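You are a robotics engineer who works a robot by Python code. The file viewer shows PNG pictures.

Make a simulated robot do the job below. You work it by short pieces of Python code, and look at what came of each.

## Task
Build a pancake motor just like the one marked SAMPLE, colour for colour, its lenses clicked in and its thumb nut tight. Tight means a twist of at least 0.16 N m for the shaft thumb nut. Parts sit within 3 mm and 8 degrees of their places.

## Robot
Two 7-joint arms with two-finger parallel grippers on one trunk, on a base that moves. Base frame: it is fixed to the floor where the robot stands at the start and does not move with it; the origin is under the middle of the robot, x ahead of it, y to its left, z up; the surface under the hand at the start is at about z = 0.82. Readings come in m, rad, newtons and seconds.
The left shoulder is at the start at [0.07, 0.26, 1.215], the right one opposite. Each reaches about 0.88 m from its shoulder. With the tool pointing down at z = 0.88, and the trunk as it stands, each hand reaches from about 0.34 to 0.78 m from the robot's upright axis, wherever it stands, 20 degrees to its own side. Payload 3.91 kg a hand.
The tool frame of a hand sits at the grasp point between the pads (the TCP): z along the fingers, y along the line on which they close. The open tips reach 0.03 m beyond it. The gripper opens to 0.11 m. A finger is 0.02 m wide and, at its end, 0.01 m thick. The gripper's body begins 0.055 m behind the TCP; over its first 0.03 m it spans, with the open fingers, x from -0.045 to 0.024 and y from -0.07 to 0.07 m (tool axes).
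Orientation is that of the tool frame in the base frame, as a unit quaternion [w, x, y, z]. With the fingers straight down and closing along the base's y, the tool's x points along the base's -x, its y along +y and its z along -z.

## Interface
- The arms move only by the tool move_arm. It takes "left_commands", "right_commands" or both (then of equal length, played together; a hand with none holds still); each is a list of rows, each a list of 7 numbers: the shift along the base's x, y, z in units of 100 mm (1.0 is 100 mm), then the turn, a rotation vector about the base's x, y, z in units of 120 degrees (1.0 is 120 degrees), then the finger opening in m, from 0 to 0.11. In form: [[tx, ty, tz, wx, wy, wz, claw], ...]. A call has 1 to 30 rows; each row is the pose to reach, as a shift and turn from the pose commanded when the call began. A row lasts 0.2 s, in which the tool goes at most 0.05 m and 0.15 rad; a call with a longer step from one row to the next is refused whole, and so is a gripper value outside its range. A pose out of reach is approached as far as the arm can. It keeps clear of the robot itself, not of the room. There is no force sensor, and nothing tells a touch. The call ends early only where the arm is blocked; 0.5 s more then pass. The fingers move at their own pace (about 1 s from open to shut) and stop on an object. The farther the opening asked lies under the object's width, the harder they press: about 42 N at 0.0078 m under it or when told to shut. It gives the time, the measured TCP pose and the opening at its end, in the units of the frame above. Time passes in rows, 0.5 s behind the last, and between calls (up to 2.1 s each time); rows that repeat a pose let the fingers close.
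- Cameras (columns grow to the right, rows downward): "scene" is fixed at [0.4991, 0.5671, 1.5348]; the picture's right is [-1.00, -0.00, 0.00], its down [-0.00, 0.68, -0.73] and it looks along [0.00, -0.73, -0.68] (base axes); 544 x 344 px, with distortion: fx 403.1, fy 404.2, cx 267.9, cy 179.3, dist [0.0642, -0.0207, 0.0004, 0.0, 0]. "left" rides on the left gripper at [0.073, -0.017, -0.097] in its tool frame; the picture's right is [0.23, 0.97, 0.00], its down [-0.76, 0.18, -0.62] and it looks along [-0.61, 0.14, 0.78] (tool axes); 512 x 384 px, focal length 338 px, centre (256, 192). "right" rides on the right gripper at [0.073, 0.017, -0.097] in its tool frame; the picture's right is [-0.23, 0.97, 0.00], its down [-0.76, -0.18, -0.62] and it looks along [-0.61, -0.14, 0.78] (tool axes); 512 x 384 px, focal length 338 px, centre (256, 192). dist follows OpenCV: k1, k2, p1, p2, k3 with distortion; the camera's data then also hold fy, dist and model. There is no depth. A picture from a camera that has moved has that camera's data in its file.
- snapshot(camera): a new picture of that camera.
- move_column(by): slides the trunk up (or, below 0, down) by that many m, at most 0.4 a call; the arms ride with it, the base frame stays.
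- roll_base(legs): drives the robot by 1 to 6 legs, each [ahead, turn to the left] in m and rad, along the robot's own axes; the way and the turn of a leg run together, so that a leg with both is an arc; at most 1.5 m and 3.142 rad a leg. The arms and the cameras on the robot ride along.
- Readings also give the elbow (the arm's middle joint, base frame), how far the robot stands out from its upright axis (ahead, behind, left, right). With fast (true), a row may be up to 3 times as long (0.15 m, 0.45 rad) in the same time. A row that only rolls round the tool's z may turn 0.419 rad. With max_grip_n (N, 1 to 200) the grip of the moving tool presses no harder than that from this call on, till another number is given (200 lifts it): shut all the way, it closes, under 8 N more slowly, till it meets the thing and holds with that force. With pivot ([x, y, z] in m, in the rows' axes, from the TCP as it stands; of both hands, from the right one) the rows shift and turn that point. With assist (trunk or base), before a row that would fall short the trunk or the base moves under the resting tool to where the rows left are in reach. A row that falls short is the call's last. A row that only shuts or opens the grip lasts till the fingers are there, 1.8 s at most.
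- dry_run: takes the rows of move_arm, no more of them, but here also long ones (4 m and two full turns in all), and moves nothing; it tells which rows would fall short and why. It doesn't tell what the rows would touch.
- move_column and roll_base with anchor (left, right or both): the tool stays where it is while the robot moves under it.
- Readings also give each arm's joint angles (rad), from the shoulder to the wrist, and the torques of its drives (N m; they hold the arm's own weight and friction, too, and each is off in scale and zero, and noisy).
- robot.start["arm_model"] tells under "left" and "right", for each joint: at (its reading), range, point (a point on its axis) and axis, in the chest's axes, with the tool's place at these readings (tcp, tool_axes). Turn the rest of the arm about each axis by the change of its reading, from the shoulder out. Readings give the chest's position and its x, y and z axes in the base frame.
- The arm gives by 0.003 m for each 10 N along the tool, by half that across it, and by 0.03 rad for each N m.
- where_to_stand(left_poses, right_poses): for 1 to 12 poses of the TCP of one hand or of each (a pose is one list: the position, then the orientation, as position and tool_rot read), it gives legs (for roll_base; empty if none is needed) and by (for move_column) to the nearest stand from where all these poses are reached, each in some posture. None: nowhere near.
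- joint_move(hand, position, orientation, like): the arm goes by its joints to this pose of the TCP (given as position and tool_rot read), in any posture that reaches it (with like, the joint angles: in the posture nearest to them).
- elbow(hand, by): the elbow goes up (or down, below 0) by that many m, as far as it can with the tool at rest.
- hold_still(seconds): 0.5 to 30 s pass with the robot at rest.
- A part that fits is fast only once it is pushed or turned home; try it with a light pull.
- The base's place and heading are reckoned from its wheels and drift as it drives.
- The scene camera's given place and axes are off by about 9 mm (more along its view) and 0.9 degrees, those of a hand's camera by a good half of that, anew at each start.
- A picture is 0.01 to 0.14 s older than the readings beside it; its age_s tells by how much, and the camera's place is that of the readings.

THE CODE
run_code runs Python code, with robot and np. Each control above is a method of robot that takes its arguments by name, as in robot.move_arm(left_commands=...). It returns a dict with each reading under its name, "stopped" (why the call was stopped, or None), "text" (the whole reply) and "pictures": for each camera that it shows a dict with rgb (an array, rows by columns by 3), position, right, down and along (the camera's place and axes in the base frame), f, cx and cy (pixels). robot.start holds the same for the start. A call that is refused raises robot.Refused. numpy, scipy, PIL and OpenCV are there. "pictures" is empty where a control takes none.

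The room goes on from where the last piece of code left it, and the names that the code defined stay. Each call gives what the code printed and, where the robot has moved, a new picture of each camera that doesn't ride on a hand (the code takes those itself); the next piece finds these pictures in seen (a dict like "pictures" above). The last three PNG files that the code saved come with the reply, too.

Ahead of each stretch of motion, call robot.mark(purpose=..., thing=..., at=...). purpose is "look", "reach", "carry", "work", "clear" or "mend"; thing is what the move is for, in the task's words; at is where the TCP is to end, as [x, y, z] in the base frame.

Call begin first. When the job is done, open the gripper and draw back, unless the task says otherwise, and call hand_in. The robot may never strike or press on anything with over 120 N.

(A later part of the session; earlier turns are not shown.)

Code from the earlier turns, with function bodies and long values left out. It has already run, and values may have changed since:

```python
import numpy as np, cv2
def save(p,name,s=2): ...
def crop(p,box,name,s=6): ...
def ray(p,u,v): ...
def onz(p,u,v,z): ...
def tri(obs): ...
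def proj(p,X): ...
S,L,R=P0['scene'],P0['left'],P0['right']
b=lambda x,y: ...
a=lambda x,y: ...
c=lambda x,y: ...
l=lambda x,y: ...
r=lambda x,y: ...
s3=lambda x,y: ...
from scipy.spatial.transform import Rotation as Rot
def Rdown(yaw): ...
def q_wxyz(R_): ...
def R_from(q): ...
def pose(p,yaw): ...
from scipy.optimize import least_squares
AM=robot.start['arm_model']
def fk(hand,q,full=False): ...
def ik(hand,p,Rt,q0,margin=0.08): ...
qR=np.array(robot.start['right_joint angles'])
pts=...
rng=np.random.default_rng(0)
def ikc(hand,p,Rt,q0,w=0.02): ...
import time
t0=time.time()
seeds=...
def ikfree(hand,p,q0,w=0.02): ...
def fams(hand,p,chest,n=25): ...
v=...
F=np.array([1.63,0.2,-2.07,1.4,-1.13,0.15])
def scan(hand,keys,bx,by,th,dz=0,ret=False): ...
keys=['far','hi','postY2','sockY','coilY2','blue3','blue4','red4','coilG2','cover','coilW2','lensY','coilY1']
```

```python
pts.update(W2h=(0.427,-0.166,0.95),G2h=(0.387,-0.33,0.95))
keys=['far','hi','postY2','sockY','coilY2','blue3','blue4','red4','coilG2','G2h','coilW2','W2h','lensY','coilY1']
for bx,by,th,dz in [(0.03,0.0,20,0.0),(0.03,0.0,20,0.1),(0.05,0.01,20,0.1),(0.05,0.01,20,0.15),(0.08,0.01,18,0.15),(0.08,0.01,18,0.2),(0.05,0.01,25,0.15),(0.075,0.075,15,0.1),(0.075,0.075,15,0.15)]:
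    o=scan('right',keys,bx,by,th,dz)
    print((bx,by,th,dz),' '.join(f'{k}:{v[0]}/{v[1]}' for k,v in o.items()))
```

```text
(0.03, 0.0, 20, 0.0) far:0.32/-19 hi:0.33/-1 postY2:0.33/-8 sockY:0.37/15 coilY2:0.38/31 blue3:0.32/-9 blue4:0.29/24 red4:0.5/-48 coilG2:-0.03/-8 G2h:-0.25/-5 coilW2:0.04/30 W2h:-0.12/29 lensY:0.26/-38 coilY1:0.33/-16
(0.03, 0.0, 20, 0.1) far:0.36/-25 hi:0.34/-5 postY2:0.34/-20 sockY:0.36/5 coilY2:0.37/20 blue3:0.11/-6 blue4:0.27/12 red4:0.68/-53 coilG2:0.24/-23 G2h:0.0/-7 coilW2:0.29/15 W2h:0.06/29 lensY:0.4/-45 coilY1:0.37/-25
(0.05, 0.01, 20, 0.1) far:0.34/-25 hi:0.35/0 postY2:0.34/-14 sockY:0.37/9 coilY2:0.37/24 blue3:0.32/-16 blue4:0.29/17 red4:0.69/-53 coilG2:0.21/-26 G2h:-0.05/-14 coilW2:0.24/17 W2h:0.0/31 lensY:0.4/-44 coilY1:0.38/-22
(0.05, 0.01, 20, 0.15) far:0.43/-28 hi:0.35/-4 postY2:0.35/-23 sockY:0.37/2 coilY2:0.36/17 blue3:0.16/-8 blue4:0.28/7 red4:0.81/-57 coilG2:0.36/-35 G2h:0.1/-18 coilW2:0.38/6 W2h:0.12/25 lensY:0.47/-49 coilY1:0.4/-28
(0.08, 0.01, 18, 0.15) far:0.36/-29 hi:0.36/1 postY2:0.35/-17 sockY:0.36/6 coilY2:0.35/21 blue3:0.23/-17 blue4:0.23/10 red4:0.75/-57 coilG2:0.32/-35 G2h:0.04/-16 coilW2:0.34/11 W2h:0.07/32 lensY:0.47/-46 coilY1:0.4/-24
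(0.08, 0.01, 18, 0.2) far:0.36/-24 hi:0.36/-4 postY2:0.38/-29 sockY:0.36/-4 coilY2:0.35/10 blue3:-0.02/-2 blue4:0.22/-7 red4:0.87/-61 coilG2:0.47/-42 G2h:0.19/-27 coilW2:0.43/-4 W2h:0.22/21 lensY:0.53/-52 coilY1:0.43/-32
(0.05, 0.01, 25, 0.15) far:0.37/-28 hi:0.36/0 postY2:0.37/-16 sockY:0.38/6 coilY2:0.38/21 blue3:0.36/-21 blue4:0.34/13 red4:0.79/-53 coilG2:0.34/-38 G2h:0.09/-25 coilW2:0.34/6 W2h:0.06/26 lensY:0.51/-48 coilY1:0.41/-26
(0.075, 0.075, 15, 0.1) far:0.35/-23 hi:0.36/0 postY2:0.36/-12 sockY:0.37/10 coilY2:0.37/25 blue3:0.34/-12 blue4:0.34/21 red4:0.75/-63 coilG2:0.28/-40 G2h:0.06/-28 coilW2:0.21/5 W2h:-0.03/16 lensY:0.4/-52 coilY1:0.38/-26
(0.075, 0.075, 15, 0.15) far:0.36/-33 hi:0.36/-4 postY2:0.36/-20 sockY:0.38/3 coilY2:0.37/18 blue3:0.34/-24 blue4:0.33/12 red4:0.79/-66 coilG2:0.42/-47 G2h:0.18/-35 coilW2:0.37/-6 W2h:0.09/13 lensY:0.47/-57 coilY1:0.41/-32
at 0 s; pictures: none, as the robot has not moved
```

```python
bx,by,th,dz=0.0504,0.011,25,0.15
Rz=Rot.from_euler('z',th,degrees=True).as_matrix(); ch=np.array([bx,by,1.2146+dz])
for tp,yaw in [((0.50,-0.10,1.12),35),((0.50,-0.05,1.10),40),((0.52,-0.15,1.15),30)]:
    q,e,m=ikc('right',Rz.T@(np.array(tp)-ch),Rz.T@Rdown(yaw).as_matrix(),np.r_[F,2.5])
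    print(tp,q,e,m)
    for s in np.linspace(0,1,9):
        P,A,pp=fk('right',qR+(q-qR)*s,True)
        print('  ',Rz@P+ch,Rz@A[:,2],Rz@pp[3]+ch)
```

```text
(0.5, -0.1, 1.12) [ 2.0807  0.7468 -2.2307  2.475  -1.1025  0.008   3.002 ] 0.0017740687054678345 4.440892098500626e-16
   [ 0.565  -0.0789  1.3373] [-0.0001 -0.001  -1.    ] [ 0.4481 -0.3012  1.6519]
   [ 0.5875 -0.198   1.341 ] [ 0.0945  0.1101 -0.9894] [ 0.3913 -0.4109  1.6283]
   [ 0.5772 -0.2683  1.2948] [ 0.1113  0.2575 -0.9598] [ 0.3548 -0.4934  1.5596]
   [ 0.5591 -0.2683  1.2246] [ 0.0614  0.4175 -0.9066] [ 0.3541 -0.536   1.4693]
   [ 0.5393 -0.2115  1.1651] [-0.0449  0.5337 -0.8445] [ 0.3909 -0.5352  1.3879]
   [ 0.5131 -0.1357  1.1315] [-0.1733  0.5512 -0.8162] [ 0.4526 -0.4971  1.3424]
   [ 0.4849 -0.0802  1.1159] [-0.2529  0.4496 -0.8567] [ 0.5174 -0.4349  1.3475]
   [ 0.4744 -0.0676  1.1089] [-0.205   0.2509 -0.946 ] [ 0.5613 -0.3645  1.4022]
   [ 0.5001 -0.1     1.12  ] [-0.0014  0.0004 -1.    ] [ 0.5658 -0.2994  1.4919]
(0.5, -0.05, 1.1) [ 1.9561  0.6084 -2.1436  2.3848 -1.1087 -0.0214  2.9887] 0.000979795912945272 0.013305878419822115
   [ 0.565  -0.0789  1.3373] [-0.0001 -0.001  -1.    ] [ 0.4481 -0.3012  1.6519]
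   [ 0.5911 -0.196   1.3379] [ 0.0893  0.1272 -0.9879] [ 0.3962 -0.4135  1.6229]
   [ 0.5845 -0.2636  1.2879] [ 0.1032  0.2836 -0.9534] [ 0.3645 -0.4956  1.5491]
   [ 0.5689 -0.2591  1.2143] [ 0.0483  0.4454 -0.894 ] [ 0.3682 -0.5345  1.4544]
   [ 0.5492 -0.1954  1.1529] [-0.066   0.5582 -0.8271] [ 0.4084 -0.5267  1.3698]
   [ 0.5205 -0.1111  1.1188] [-0.2033  0.5684 -0.7972] [ 0.4725 -0.4787  1.3224]
   [ 0.4874 -0.047   1.1029] [-0.2878  0.4571 -0.8416] [ 0.5381 -0.4044  1.3269]
   [ 0.4726 -0.0262  1.0935] [-0.2326  0.2503 -0.9398] [ 0.5815 -0.3206  1.3817]
   [ 0.5  -0.05  1.1 ] [-0.0008  0.0001 -1.    ] [ 0.5849 -0.2417  1.4715]
(0.52, -0.15, 1.15) [ 2.1979  0.9488 -2.2196  2.467  -1.2253  0.1295  2.9073] 0.0011049556165685203 0.0462331670041638
   [ 0.565  -0.0789  1.3373] [-0.0001 -0.001  -1.    ] [ 0.4481 -0.3012  1.6519]
   [ 0.5849 -0.2     1.3496] [ 0.1024  0.0852 -0.9911] [ 0.3855 -0.406   1.6357]
   [ 0.5722 -0.2781  1.313 ] [ 0.1253  0.2139 -0.9688] [ 0.3421 -0.4881  1.5752]
   [ 0.5534 -0.292   1.2486] [ 0.0847  0.3641 -0.9275] [ 0.3332 -0.5358  1.4914]
   [ 0.5373 -0.2509  1.1891] [-0.008   0.4816 -0.8763] [ 0.3616 -0.5455  1.4128]
   [ 0.5206 -0.1871  1.1526] [-0.1225  0.5108 -0.8509] [ 0.4169 -0.5219  1.3651]
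   [ 0.504  -0.1365  1.1364] [-0.1973  0.4266 -0.8827] [ 0.4787 -0.4763  1.3639]
   [ 0.5    -0.122   1.1336] [-0.1641  0.2436 -0.9559] [ 0.524  -0.4227  1.4099]
   [ 0.52 -0.15  1.15] [-0.0009  0.0003 -1.    ] [ 0.5339 -0.3739  1.4908]
at 0 s; pictures: none, as the robot has not moved
```

```python
tp=(0.52,0.03,1.06);yaw=55
qlike,e,m=ikc('right',Rz.T@(np.array(tp)-ch),Rz.T@Rdown(yaw).as_matrix(),np.r_[F,2.5]);print(qlike,e,m)
robot.mark(purpose='reach',thing='yellow coil',at=[0.501,0.098,0.87])
r1=robot.move_column(by=0.15);print(r1['text'])
if r1['stopped'] is None:
    r2=robot.roll_base(legs=[[0.052,0.436]]);print(r2['text'])
```

```text
[ 1.7974  0.4242 -2.0743  2.1148 -1.1157 -0.0258  2.6789] 0.000472850930063012 0.3231050590564206
t: 2.4
left_position: [0.3158, 0.0241, 1.2646]
left_tool_rot: [0.0, -0.001, 1.0, 0.0]
left_finger_gap: 0.1099
left_joint angles: [2.161, 0.068, -1.522, 2.262, -1.232, 0.499, -2.416]
left_joint torques: [15.9, 2.54, 4.95, -2.34, 0.1, -0.19, 0.03]
left_elbow: [0.3831, 0.2551, 1.5783]
right_position: [0.4303, -0.2987, 1.3366]
right_tool_rot: [0.0, 0.001, 1.0, 0.001]
right_finger_gap: 0.1102
right_joint angles: [-0.431, 2.56, 0.709, 2.089, -1.052, 0.724, 2.862]
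right_joint torques: [15.35, 7.67, 5.75, -5.77, -0.07, -0.24, -0.01]
right_elbow: [0.2267, -0.4516, 1.6502]
trunk travel left (down, up): [-0.875, 0.065]
robot x, y, heading: [0.0006, 0.0007, -0.004]
stands out: [0.481, 0.284, 0.327, 0.531]
chest position: [0.0014, -0.0007, 1.3617]
chest axes: [[1.0, 0.0, -0.0006], [0.0, 1.0, 0.0003], [0.0006, -0.0003, 1.0]]
t: 4.8
left_position: [0.327, 0.1696, 1.2646]
left_tool_rot: [-0.001, -0.22, 0.976, 0.0]
left_finger_gap: 0.1099
left_joint angles: [2.161, 0.07, -1.52, 2.258, -1.232, 0.501, -2.421]
left_joint torques: [14.72, 2.73, 5.09, -2.51, 0.13, -0.22, 0.03]
left_elbow: [0.2882, 0.4107, 1.5773]
right_position: [0.5683, -0.0738, 1.3379]
right_tool_rot: [0.0, -0.219, 0.976, 0.0]
right_finger_gap: 0.1102
right_joint angles: [-0.429, 2.56, 0.707, 2.089, -1.052, 0.726, 2.861]
right_joint torques: [15.09, 6.76, 5.27, -5.67, -0.07, -0.22, -0.02]
right_elbow: [0.4534, -0.2993, 1.6507]
trunk travel left (down, up): [-0.873, 0.067]
robot x, y, heading: [0.0527, 0.012, 0.443]
stands out: [0.48, 0.284, 0.327, 0.531]
chest position: [0.0525, 0.0121, 1.3625]
chest axes: [[0.903, 0.4297, -0.0002], [-0.4297, 0.903, 0.0002], [0.0002, -0.0001, 1.0]]
at 5 s; pictures: scene
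```

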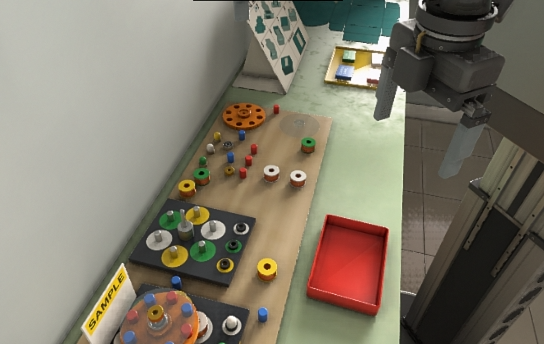

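```python
VIEWS=[]
def snap(tag='',cam='right'):
    r=robot.snapshot(camera=cam); p=r['pictures'][cam]
    v=dict(tag=tag,rgb=p['rgb'],pic=p,cam=cam,text=r['text'])
    VIEWS.append(v); return v
r0=robot.snapshot(camera='left'); save(r0['pictures']['left'],'left.png',2); print(r0['text'],r0.keys())
PL1=r0['pictures']['left']
PR1=robot.snapshot(camera='right')['pictures']['right']
last=robot.joint_move(hand='right',position=list(tp),orientation=q_wxyz(Rdown(yaw)),like=list(map(float,qlike)))
print(last['text'])
v=snap('first');save(v['pic'],'r.png',3)
```

```text
taken dict_keys(['stopped', 'text', 'taken', 'pictures'])
Traceback (most recent call last):
  File "code12", line 10, in <module>
    last=robot.joint_move(hand='right',position=list(tp),orientation=q_wxyz(Rdown(yaw)),like=list(map(float,qlike)))
Refused: it found no way there; nothing moved
at 5 s; pictures: scene, left.png
```

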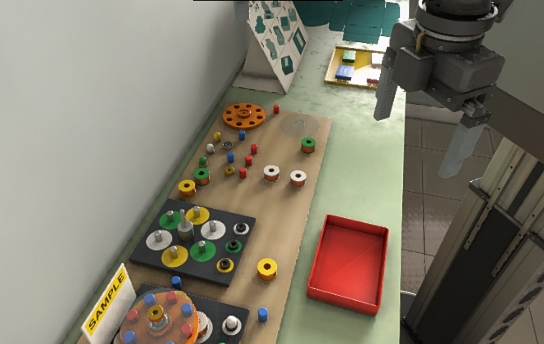

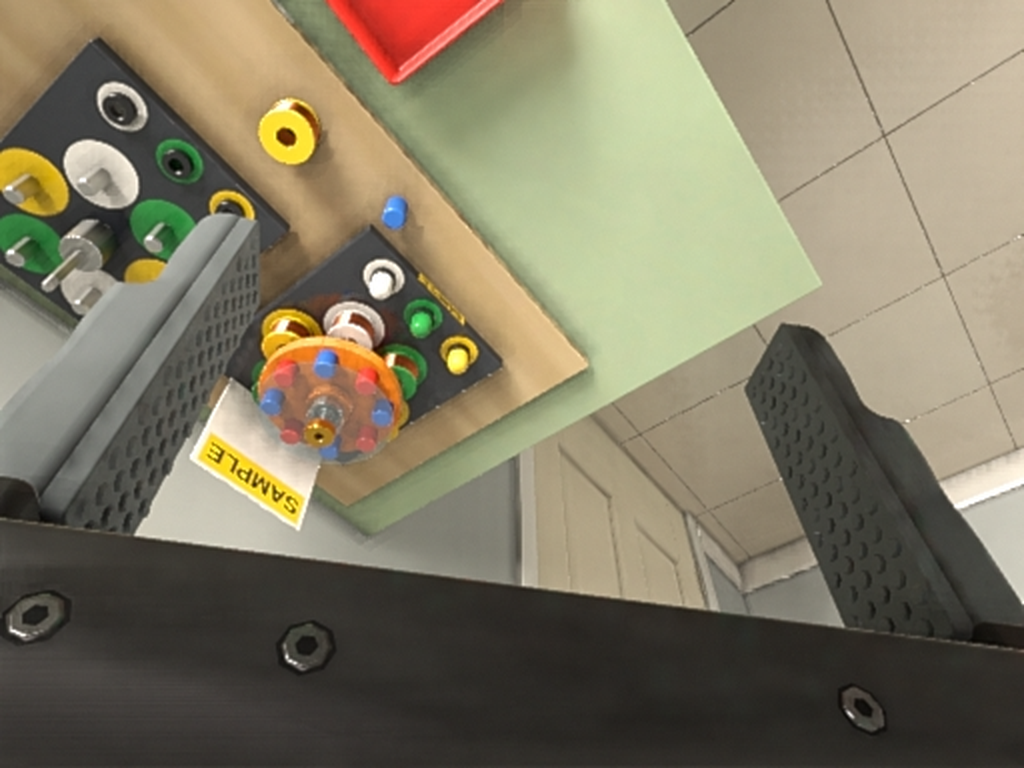

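```python
crop(PL1,(80,100,270,275),'a.png',7)
ch=np.array(r2['chest position']);Rz=np.array(r2['chest axes']).T
qR=np.array(r2['right_joint angles'])
def dev(q):
    Ps=np.array([Rz@fk('right',qR+(q-qR)*s)[0]+ch for s in np.linspace(0,1,21)])
    d=Ps[-1]-Ps[0]; t=np.clip((Ps-Ps[0])@d/(d@d),0,1)
    return np.linalg.norm(Ps-Ps[0]-np.outer(t,d),axis=1).max(), Ps[:,2].min(), Ps[:,0].max(), Ps[:,1].min()
for tp,yaw in [((0.52,0.03,1.06),55),((0.50,-0.17,1.02),50),((0.52,-0.17,1.05),45),((0.55,-0.17,1.08),40),((0.60,-0.16,1.08),30),((0.58,-0.2,1.08),30)]:
    q,e,m=ikc('right',Rz.T@(np.array(tp)-ch),Rz.T@Rdown(yaw).as_matrix(),np.r_[F,2.5])
    print(tp,q,round(e,3),round(m,2),np.round(dev(q),3))
```

```text
(0.52, 0.03, 1.06) [ 1.8052  0.434  -2.0773  2.1345 -1.1156 -0.0281  2.6942] 0.0 0.31 [ 0.22   1.055  0.607 -0.265]
(0.5, -0.17, 1.02) [ 1.7015  1.0269 -2.1507  2.4171 -1.1971 -0.2961  2.456 ] 0.001 0.1 [ 0.204  1.017  0.601 -0.316]
(0.52, -0.17, 1.05) [ 1.8288  1.0426 -2.1651  2.3985 -1.2205 -0.1776  2.515 ] 0.001 0.11 [ 0.199  1.045  0.599 -0.314]
(0.55, -0.17, 1.08) [ 1.943   1.0524 -2.1708  2.3257 -1.2478 -0.0502  2.5268] 0.001 0.19 [ 0.198  1.071  0.599 -0.314]
(0.6, -0.16, 1.08) [ 1.9161  1.0113 -2.1436  2.1257 -1.2414  0.0112  2.5553] 0.0 0.22 [ 0.207  1.068  0.606 -0.32 ]
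(0.58, -0.2, 1.08) [ 1.9468  1.1414 -2.1561  2.21   -1.2864 -0.0176  2.512 ] 0.001 0.18 [ 0.198  1.071  0.603 -0.333]
at 5 s; pictures: a.png
```

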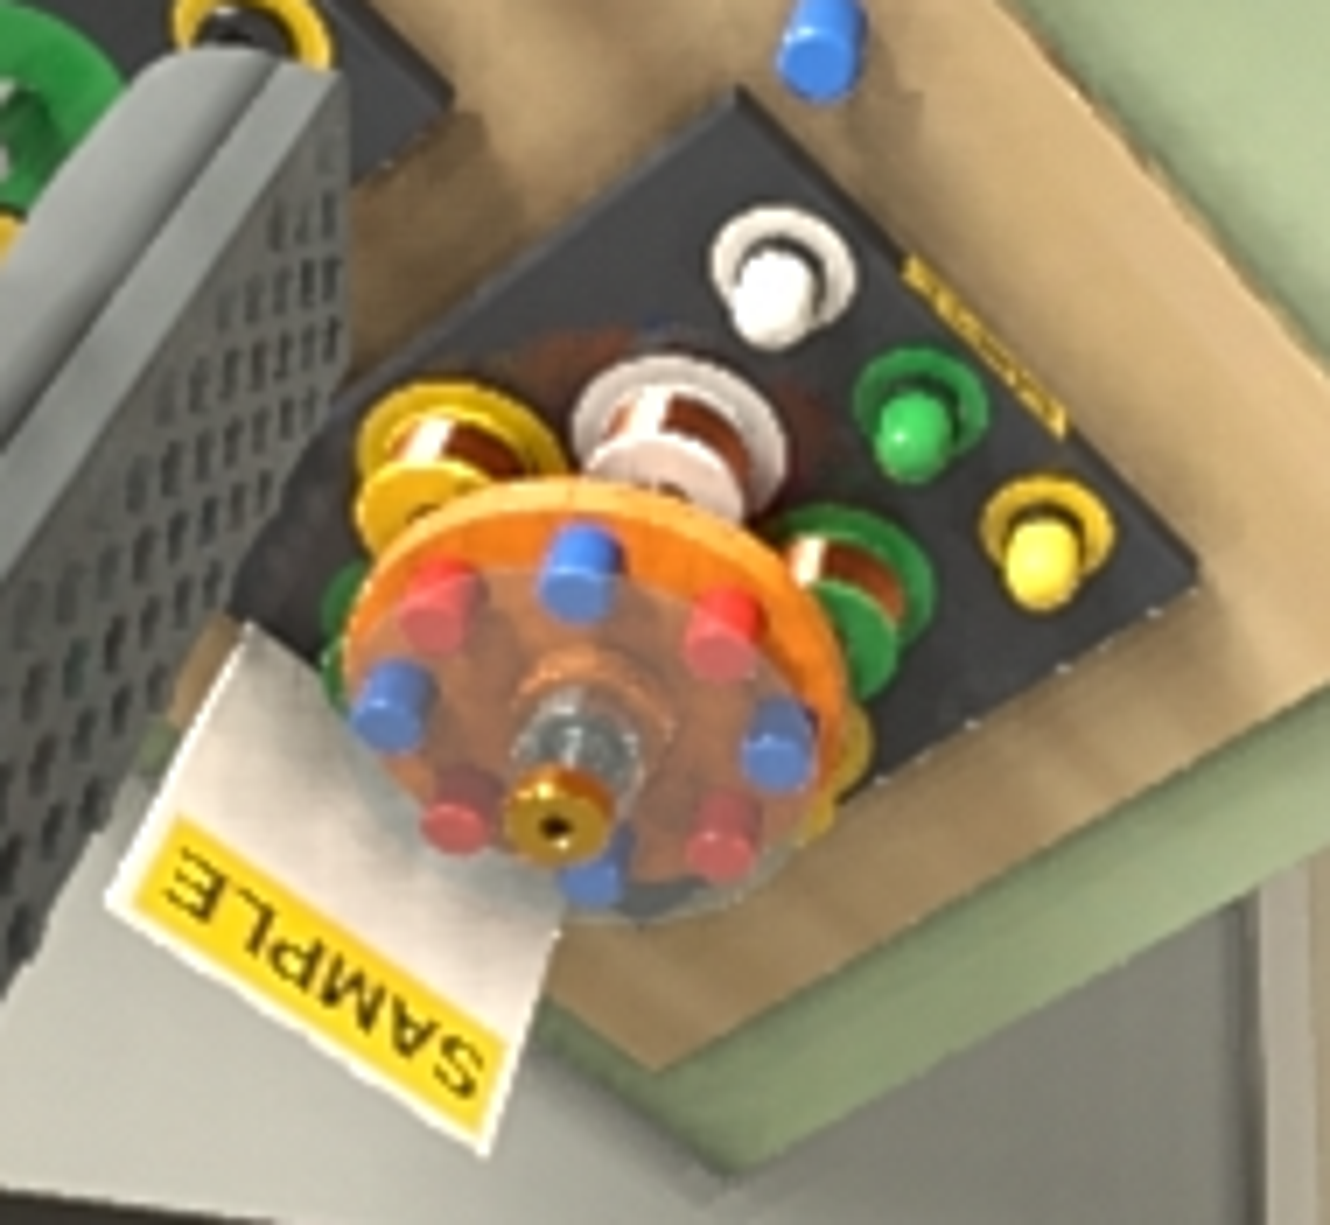

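```python
for tp,yaw in [((0.52,-0.25,1.05),35),((0.52,-0.28,1.05),35),((0.53,-0.22,1.05),40),((0.53,-0.25,1.08),35),((0.5,-0.25,1.02),40),((0.55,-0.25,1.10),30)]:
    q,e,m=ikc('right',Rz.T@(np.array(tp)-ch),Rz.T@Rdown(yaw).as_matrix(),np.r_[F,2.5])
    print(tp,q,round(e,3),round(m,2),np.round(dev(q),3))
```

```text
(0.52, -0.25, 1.05) [ 1.7915  1.3507 -2.0581  2.3839 -1.3465 -0.1621  2.4071] 0.001 0.12 [ 0.196  1.049  0.599 -0.355]
(0.52, -0.28, 1.05) [ 1.6527  1.4623 -1.8754  2.3572 -1.4049 -0.1506  2.285 ] 0.001 0.06 [ 0.192  1.05   0.6   -0.371]
(0.53, -0.22, 1.05) [ 1.8241  1.2321 -2.1194  2.3615 -1.2909 -0.1572  2.4008] 0.001 0.15 [ 0.198  1.047  0.6   -0.339]
(0.53, -0.25, 1.08) [ 1.9695  1.3466 -2.1269  2.3881 -1.3932 -0.0608  2.4157] 0.001 0.07 [ 0.19   1.077  0.596 -0.353]
(0.5, -0.25, 1.02) [ 1.6025  1.351  -1.99    2.4022 -1.2962 -0.2782  2.3277] 0.001 0.11 [ 0.199  1.02   0.602 -0.356]
(0.55, -0.25, 1.1) [ 2.0773  1.3265 -2.1712  2.3297 -1.4124  0.0128  2.4594] 0.001 0.05 [ 0.187  1.093  0.596 -0.353]
at 5 s; pictures: none, as the robot has not moved
```

```python
robot.mark(purpose='reach',thing='white coil',at=[0.495,-0.195,0.87])
for tp,yaw in [((0.53,-0.22,1.07),40),((0.53,-0.25,1.08),35),((0.55,-0.25,1.10),30)]:
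    q,e,m=ikc('right',Rz.T@(np.array(tp)-ch),Rz.T@Rdown(yaw).as_matrix(),np.r_[F,2.5])
    try:
        last=robot.joint_move(hand='right',position=list(tp),orientation=q_wxyz(Rdown(yaw)),like=list(map(float,q)))
        print(tp,last['text']);break
    except robot.Refused as ex: print(tp,ex)
v=snap('first');save(v['pic'],'r.png',3);print({k:x for k,x in v['pic'].items() if k!='rgb'})
```

```text
(0.53, -0.22, 1.07) t: 9.5
left_position: [0.3268, 0.1695, 1.2646]
left_tool_rot: [-0.001, -0.22, 0.976, 0.0]
left_finger_gap: 0.1099
left_joint angles: [2.159, 0.07, -1.524, 2.26, -1.232, 0.497, -2.419]
left_joint torques: [15.12, 2.23, 5.3, -1.72, 0.2, -0.16, 0.06]
left_elbow: [0.2907, 0.4079, 1.577]
right_position: [0.5291, -0.2201, 1.0704]
right_tool_rot: [-0.002, -0.341, 0.94, 0.002]
right_finger_gap: 0.1102
right_joint angles: [1.841, 1.248, -2.049, 2.384, -1.353, -0.096, 2.423]
right_joint torques: [12.36, -3.03, 6.8, -0.5, -0.11, -0.24, 0.01]
right_elbow: [0.5079, -0.4471, 1.3912]
trunk travel left (down, up): [-0.873, 0.067]
robot x, y, heading: [0.0527, 0.012, 0.443]
stands out: [0.469, 0.284, 0.327, 0.683]
chest position: [0.0528, 0.0111, 1.3652]
chest axes: [[0.903, 0.4296, -0.0001], [-0.4296, 0.903, 0.0002], [0.0001, -0.0001, 1.0]]
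{'position': array([ 0.4633, -0.2536,  1.167 ]), 'right': array([-0.4524,  0.8918,  0.0069]), 'down': array([0.7012, 0.3509, 0.6207]), 'along': array([ 0.551 ,  0.2857, -0.7841]), 'f': 337.7, 'cx': 256.0, 'cy': 192.0, 'age_s': 0.03}
at 10 s; pictures: scene, r.png
```

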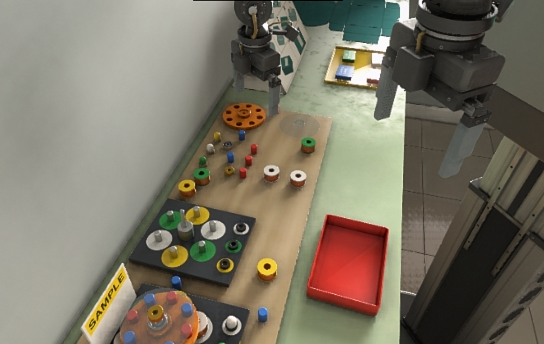

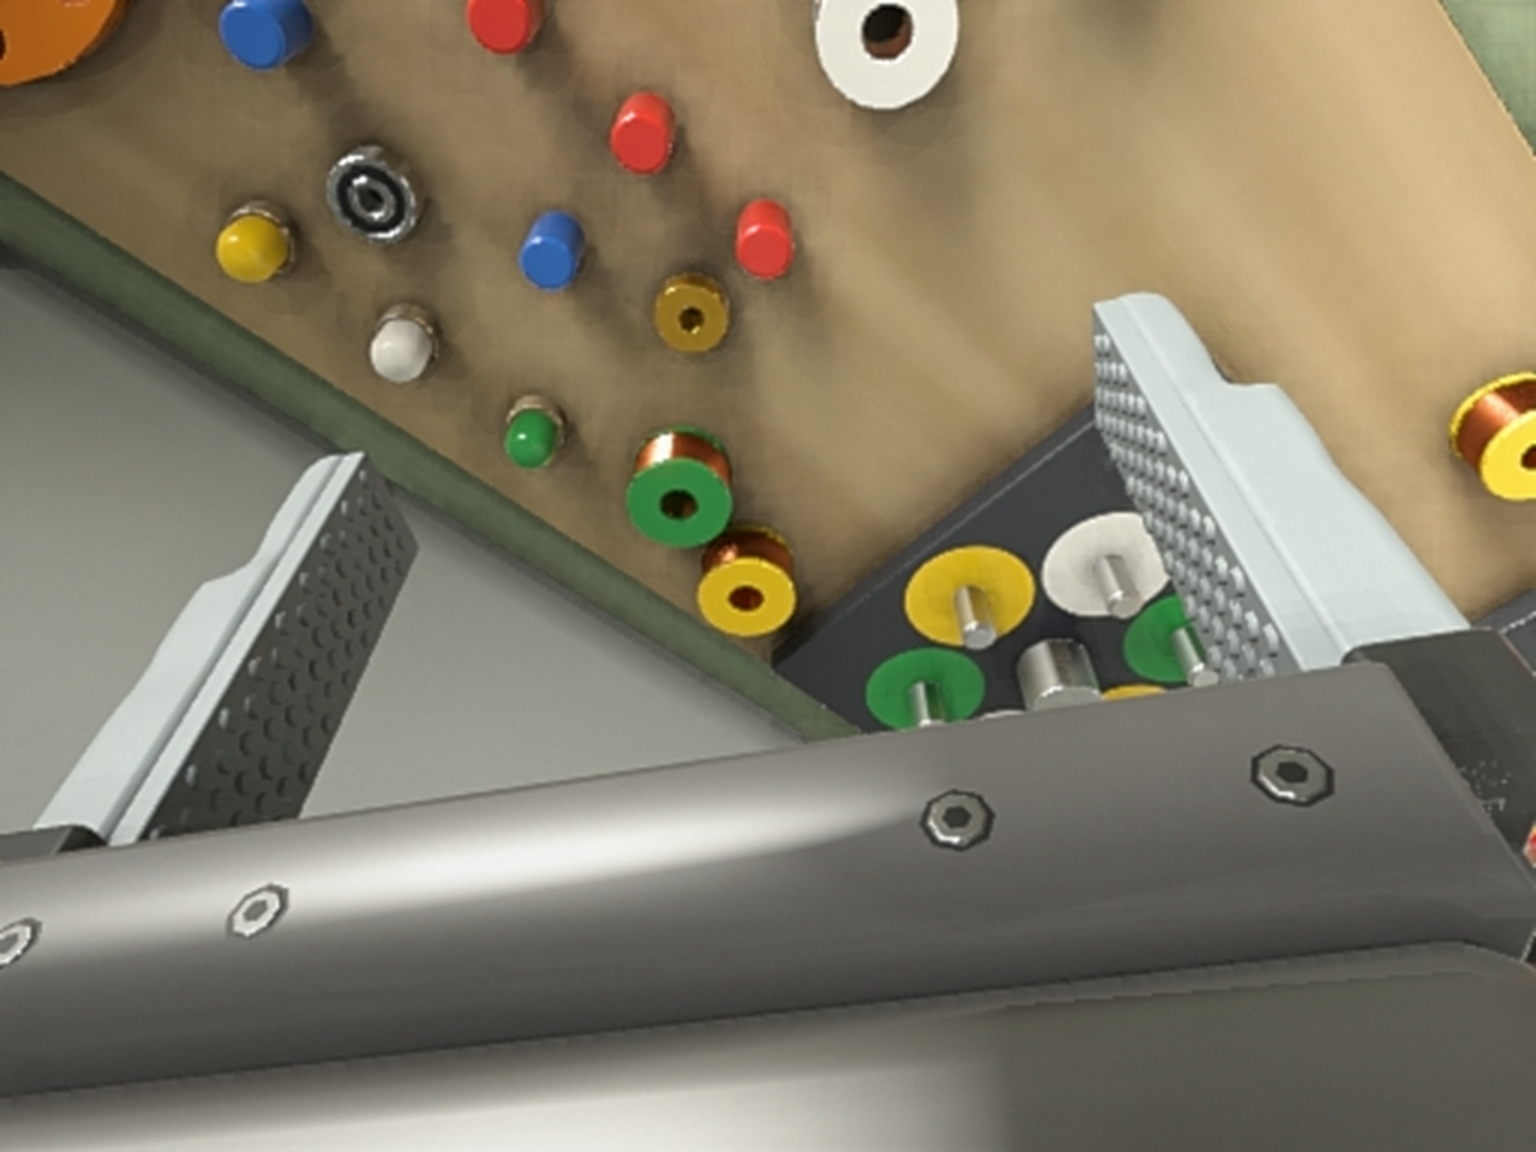

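```python
cmd=dict(p=np.array([0.53,-0.22,1.07]),R=Rdown(40),g=0.11,yaw=40.0)
LOG=[]
def rows_to(poses):
    rows=[]
    for p,Rr,g in poses:
        rows.append([*map(float,(np.array(p)-cmd['p'])/0.1),*map(float,(Rr*cmd['R'].inv()).as_rotvec()/np.radians(120)),float(g)])
    return rows
def send(poses,yaw=None,quiet=False,**kw):
    global last
    rows=rows_to(poses)
    last=robot.move_arm(right_commands=rows,**kw)
    cmd.update(p=np.array(poses[-1][0],float),R=poses[-1][1],g=poses[-1][2])
    if yaw is not None: cmd['yaw']=yaw
    LOG.append((dict(cmd),{k:x for k,x in last.items() if k!='pictures'}))
    if not quiet: rep()
    if last['stopped']: print('STOPPED',last['stopped'],last['text'])
    return last
def rep():
    e=(np.array(last['right_position'])-cmd['p'])*1000
    er=(R_from(last['right_tool_rot'])*cmd['R'].inv()).as_rotvec()
    print('t',last['t'],'pos',np.array(last['right_position']),'err mm',e.round(1),'rot',er.round(3),'gap',last['right_finger_gap'],'\n  q',np.array(last['right_joint angles']),'tq',np.array(last['right_joint torques']))
def plan(wps,yaw=None,g=None,step=0.04,rad=0.03,gfrom=0.0,gto=0.7,yfrom=0.0,yto=1.0,endslow=True,nmin=1):
    W=[cmd['p']]+[np.array(w,float) for w in wps]
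    pts_=[W[0]]
    for i in range(1,len(W)-1):
        a_,b_,c_=W[i-1],W[i],W[i+1]
        la,lc=np.linalg.norm(a_-b_),np.linalg.norm(c_-b_)
        ra=min(rad,la*(0.5 if i>1 else 0.8)); rc=min(rad,lc*(0.5 if i<len(W)-2 else 0.8))
        s_=b_+(a_-b_)*ra/max(la,1e-9); e_=b_+(c_-b_)*rc/max(lc,1e-9)
        for t in np.linspace(0,1,9): pts_.append((1-t)**2*s_+2*t*(1-t)*b_+t*t*e_)
    pts_.append(W[-1]); pts_=np.array(pts_)
    sl=np.r_[0,np.cumsum(np.linalg.norm(np.diff(pts_,axis=0),axis=1))]; Ln=sl[-1]
    y0=cmd['yaw']; y1=y0 if yaw is None else yaw; g0=cmd['g']; g1=g0 if g is None else g
    n=max(nmin,int(np.ceil(Ln/step*1.35)),int(np.ceil(abs(y1-y0)/(yto-yfrom)/8.0*1.4)),1)
    u=np.arange(1,n+1)/n
    ac=0.25; vm=1/(1-ac)
    s=np.where(u<ac,vm*u*u/(2*ac),np.where(u>1-ac,1-vm*(1-u)**2/(2*ac),vm*(u-ac/2)))
    out=[]
    for si in s:
        p=np.array([np.interp(si*Ln,sl,pts_[:,k]) for k in range(3)])
        fy=np.clip((si-yfrom)/(yto-yfrom),0,1)
        out.append((p,Rdown(y0+(y1-y0)*fy),g1 if si>=gfrom else g0))
    return out,y1
def go(wps,quiet=False,kw={},**k):
    if np.ndim(wps[0])==0: wps=[wps]
    ps,y1=plan(wps,**k)
    while len(ps)>30:
        send(ps[:30],quiet=True,**kw); ps=ps[30:]
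        if last['stopped']: return last
    return send(ps,yaw=y1,quiet=quiet,**kw)
def snap(tag='',name='r.png',s=2):
    p=robot.snapshot(camera='right')['pictures']['right']
    v=dict(tag=tag,rgb=p['rgb'],pic=p,cmd=dict(cmd),rd={k:x for k,x in last.items() if k not in('pictures','text')},i=len(VIEWS))
    VIEWS.append(v)
    if name: save(p,name,s)
    print('view',v['i'],tag)
    return v
VIEWS[0].update(cmd=dict(cmd),rd={k:x for k,x in last.items() if k not in('pictures','text')},i=0)
print(repr(last['right_tool_rot']),repr(last['right_position']),last['pictures'].keys())
go((0.505,-0.203,0.99),yaw=35,g=0.08);snap('a','a.png');print(last['pictures'].keys())
go((0.494,-0.195,0.925),yaw=30,g=0.06);snap('b','b.png')
```

```text
[-0.002, -0.341, 0.94, 0.002] [0.5291, -0.2201, 1.0704] dict_keys([])
t 10.8 pos [ 0.5049 -0.2031  0.9892] err mm [-0.1 -0.1 -0.8] rot [-0.001 -0.003 -0.002] gap 0.0799 
  q [ 1.597  1.134 -2.14   2.335 -1.152 -0.358  2.525] tq [13.95  1.28  5.88  1.43  0.06 -0.23 -0.01]
view 1 a
dict_keys([])
t 11.8 pos [ 0.4945 -0.1955  0.9247] err mm [ 0.5 -0.5 -0.3] rot [ 0.001 -0.004  0.   ] gap 0.0602 
  q [ 1.384  1.07  -2.145  2.213 -0.986 -0.496  2.512] tq [14.32  3.97  5.38  1.98  0.13 -0.39 -0.01]
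view 2 b
at 12 s; pictures: scene, a.png, b.png
```

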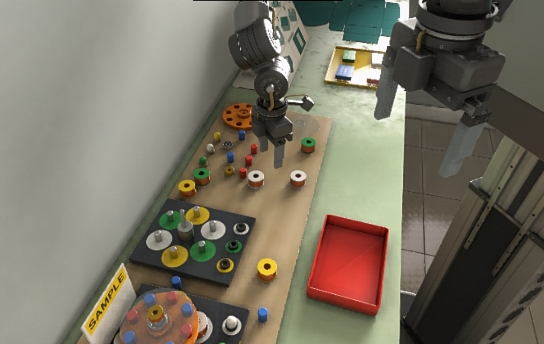

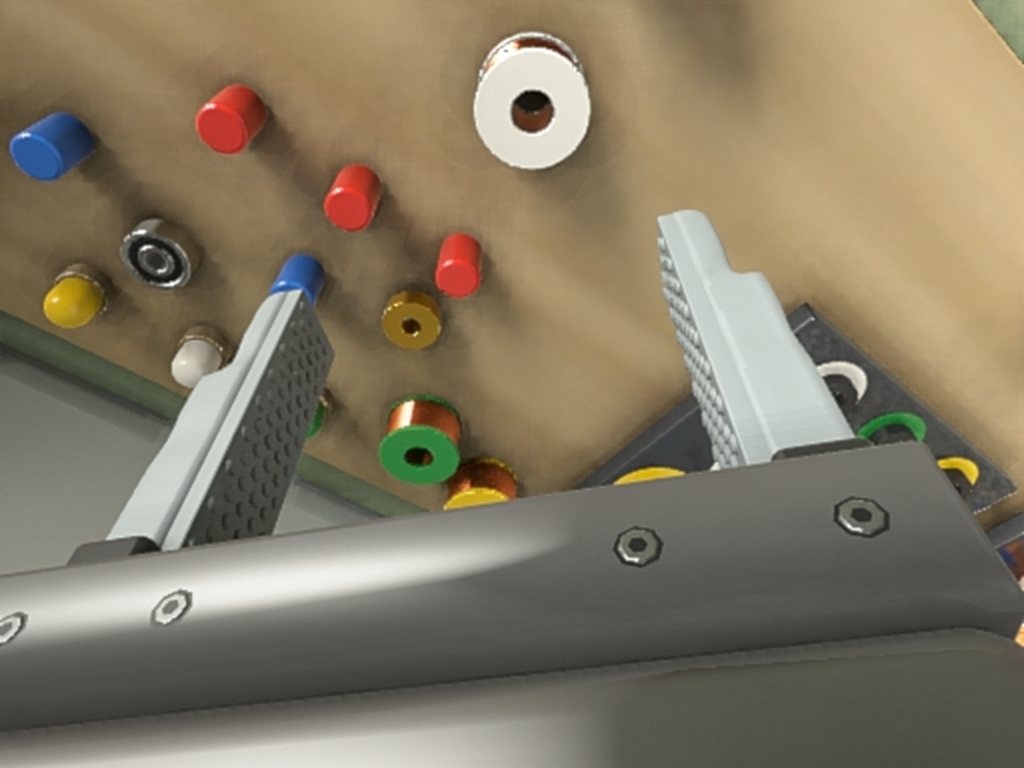

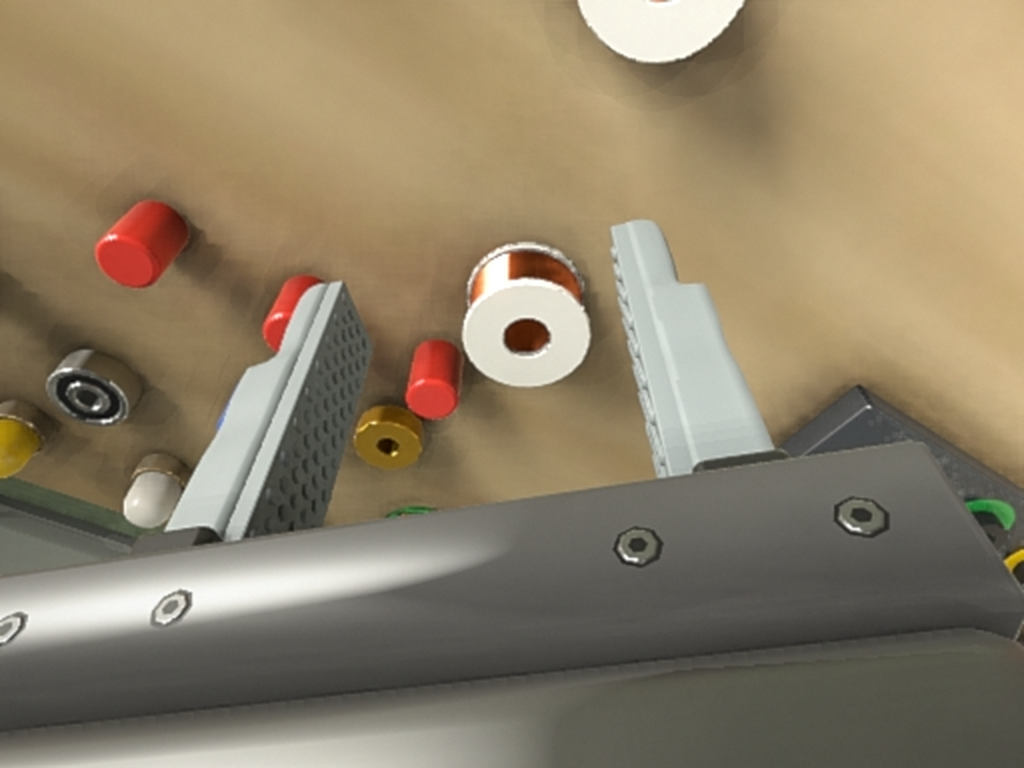

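```python
S1=seen['scene']
crop(S1,(190,60,360,210),'a.png',8)
S2=robot.snapshot(camera='scene')['pictures']['scene']
crop(S2,(190,60,360,210),'b.png',8)
snap('b2','c.png')
print(last['text'])
```

```text
view 3 b2
t: 11.8
left_position: [0.3267, 0.1692, 1.2649]
left_tool_rot: [-0.001, -0.22, 0.976, 0.0]
left_finger_gap: 0.1099
left_joint angles: [2.159, 0.07, -1.524, 2.26, -1.232, 0.496, -2.419]
left_joint torques: [14.38, 2.26, 4.31, -2.3, 0.17, -0.2, 0.1]
left_elbow: [0.2884, 0.409, 1.5765]
right_position: [0.4945, -0.1955, 0.9247]
right_tool_rot: [0.002, -0.259, 0.966, 0.0]
right_finger_gap: 0.0602
right_joint angles: [1.384, 1.07, -2.145, 2.213, -0.986, -0.496, 2.512]
right_joint torques: [14.32, 3.97, 5.38, 1.98, 0.13, -0.39, -0.01]
right_elbow: [0.5428, -0.3954, 1.3096]
right joints allow a turn about the tool's z of: [0.349, -5.411]
trunk travel left (down, up): [-0.873, 0.067]
robot x, y, heading: [0.0527, 0.012, 0.443]
stands out: [0.468, 0.284, 0.327, 0.657]
chest position: [0.0526, 0.0107, 1.3656]
chest axes: [[0.903, 0.4296, 0.0002], [-0.4296, 0.903, 0.0003], [-0.0001, -0.0004, 1.0]]
at 12 s; pictures: a.png, b.png, c.png
```

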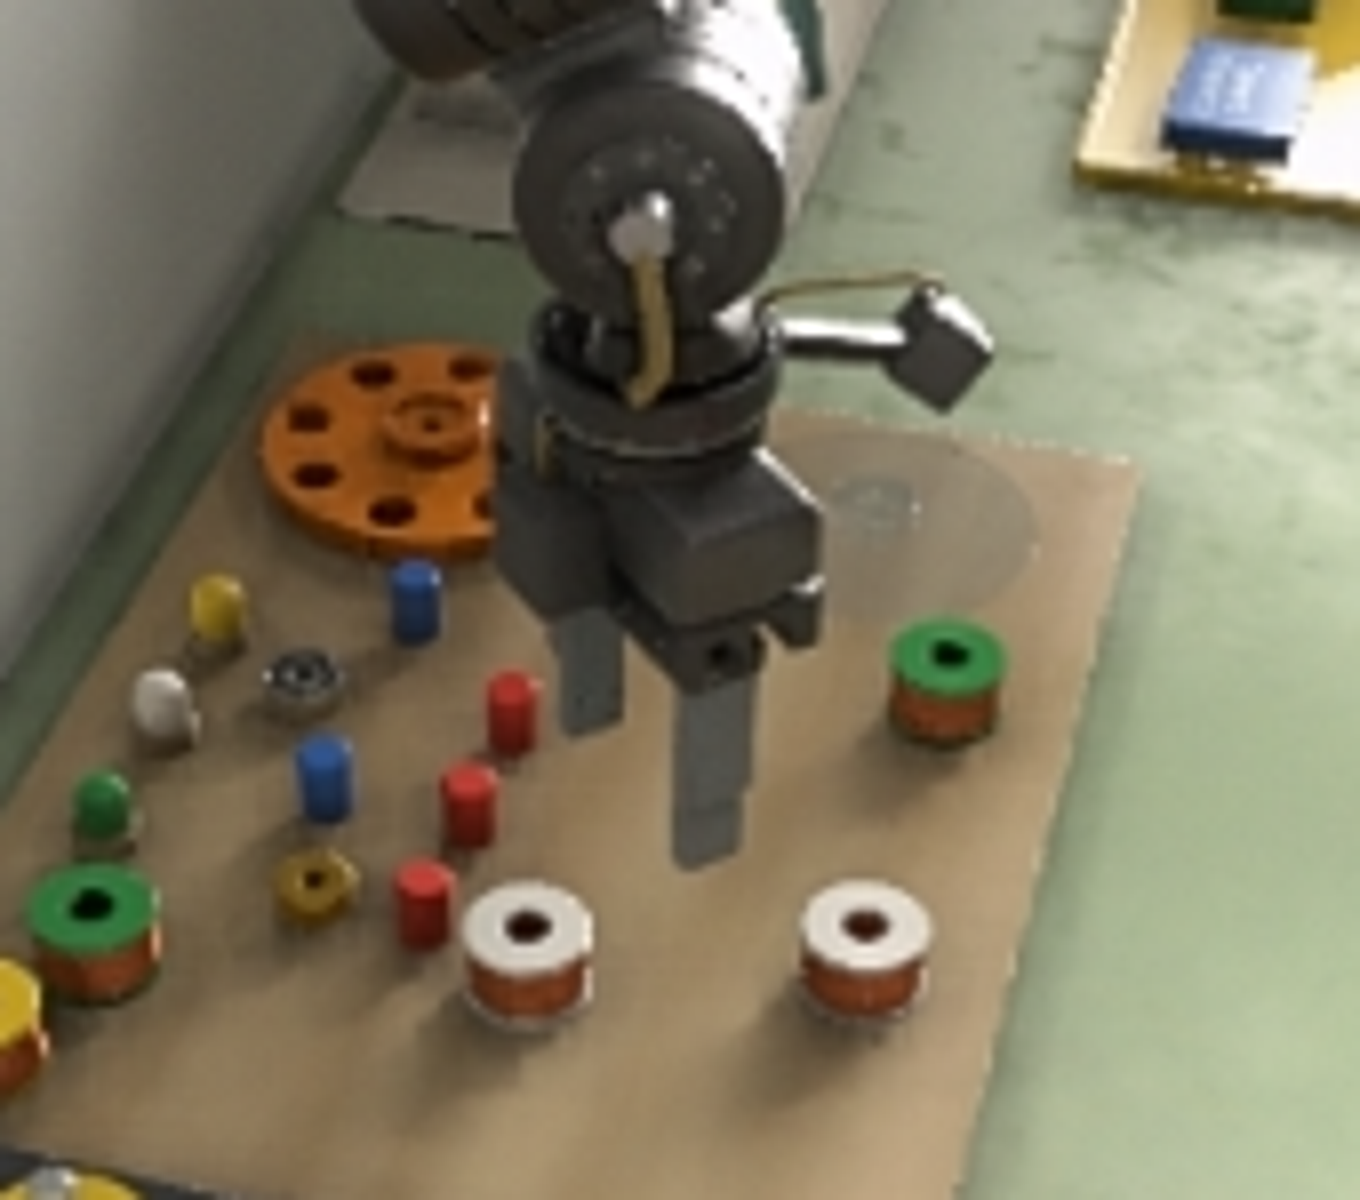

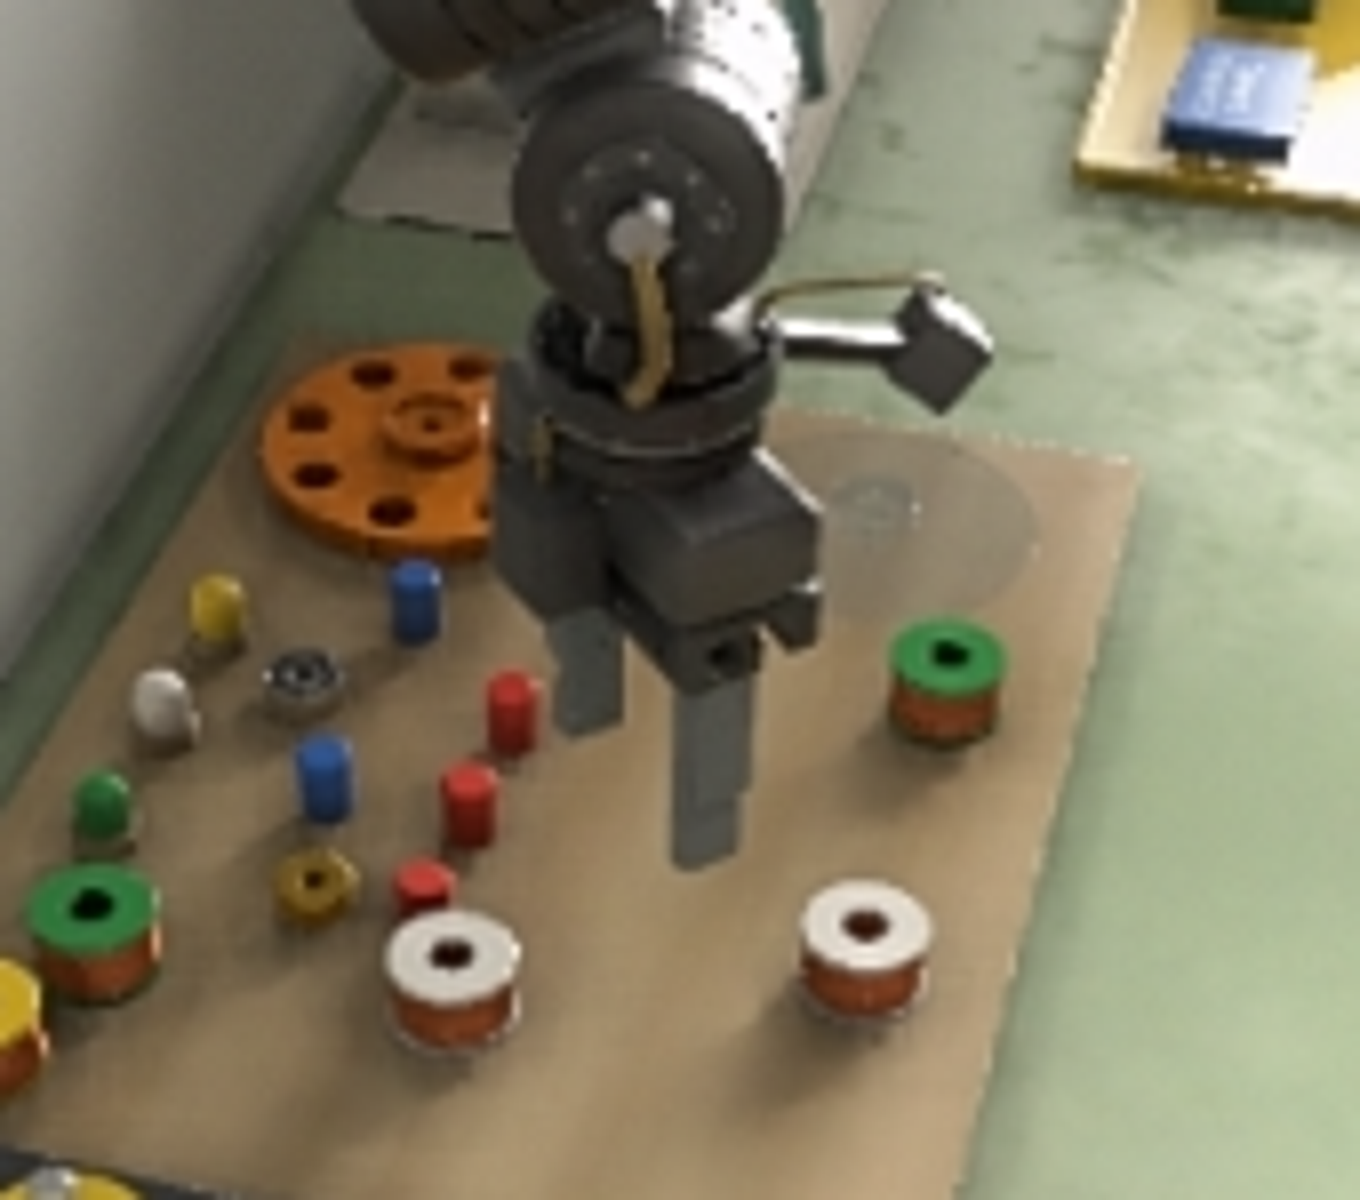

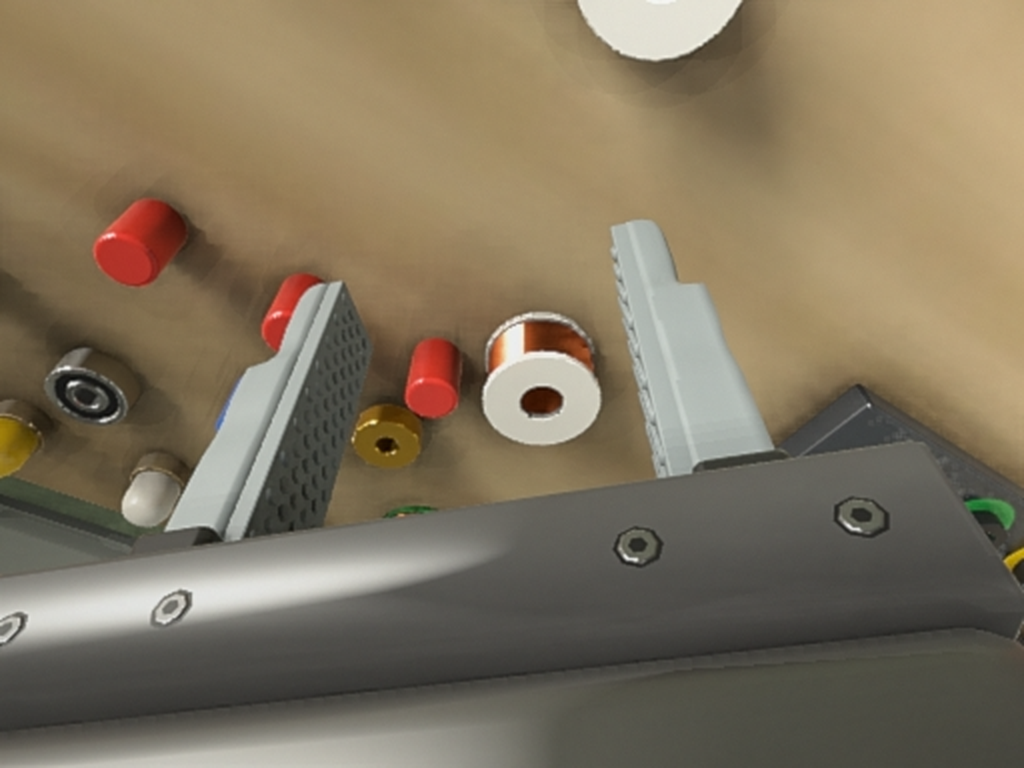

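```python
v=snap('b3','c.png')
for v in VIEWS: print(v['i'],{k:x for k,x in v['pic'].items() if k!='rgb'})
d=np.abs(VIEWS[4]['rgb'].astype(float)-VIEWS[3]['rgb']).max(2);print(d.mean(),(d>40).sum())
```

```text
view 4 b3
0 {'position': array([ 0.4633, -0.2536,  1.167 ]), 'right': array([-0.4524,  0.8918,  0.0069]), 'down': array([0.7012, 0.3509, 0.6207]), 'along': array([ 0.551 ,  0.2857, -0.7841]), 'f': 337.7, 'cx': 256.0, 'cy': 192.0, 'age_s': 0.03}
1 {'position': array([ 0.4343, -0.2305,  1.0872]), 'right': array([-0.3723,  0.9282, -0.0021]), 'down': array([0.7264, 0.2927, 0.6218]), 'along': array([ 0.5776,  0.23  , -0.7832]), 'f': 337.7, 'cx': 256.0, 'cy': 192.0, 'age_s': 0.022}
2 {'position': array([ 0.4217, -0.2185,  1.022 ]), 'right': array([-0.2878,  0.9577,  0.0023]), 'down': array([0.747 , 0.2229, 0.6263]), 'along': array([ 0.5994,  0.1821, -0.7796]), 'f': 337.7, 'cx': 256.0, 'cy': 192.0, 'age_s': 0.017}
3 {'position': array([ 0.4222, -0.2182,  1.022 ]), 'right': array([-0.2882,  0.9576,  0.0026]), 'down': array([0.7471, 0.2231, 0.6261]), 'along': array([ 0.5991,  0.1824, -0.7797]), 'f': 337.7, 'cx': 256.0, 'cy': 192.0, 'age_s': 0.03}
4 {'position': array([ 0.4222, -0.2182,  1.022 ]), 'right': array([-0.2882,  0.9576,  0.0026]), 'down': array([0.7471, 0.2231, 0.6261]), 'along': array([ 0.5991,  0.1824, -0.7797]), 'f': 337.7, 'cx': 256.0, 'cy': 192.0, 'age_s': 0.03}
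11.105738321940104 0
at 12 s; pictures: c.png
```

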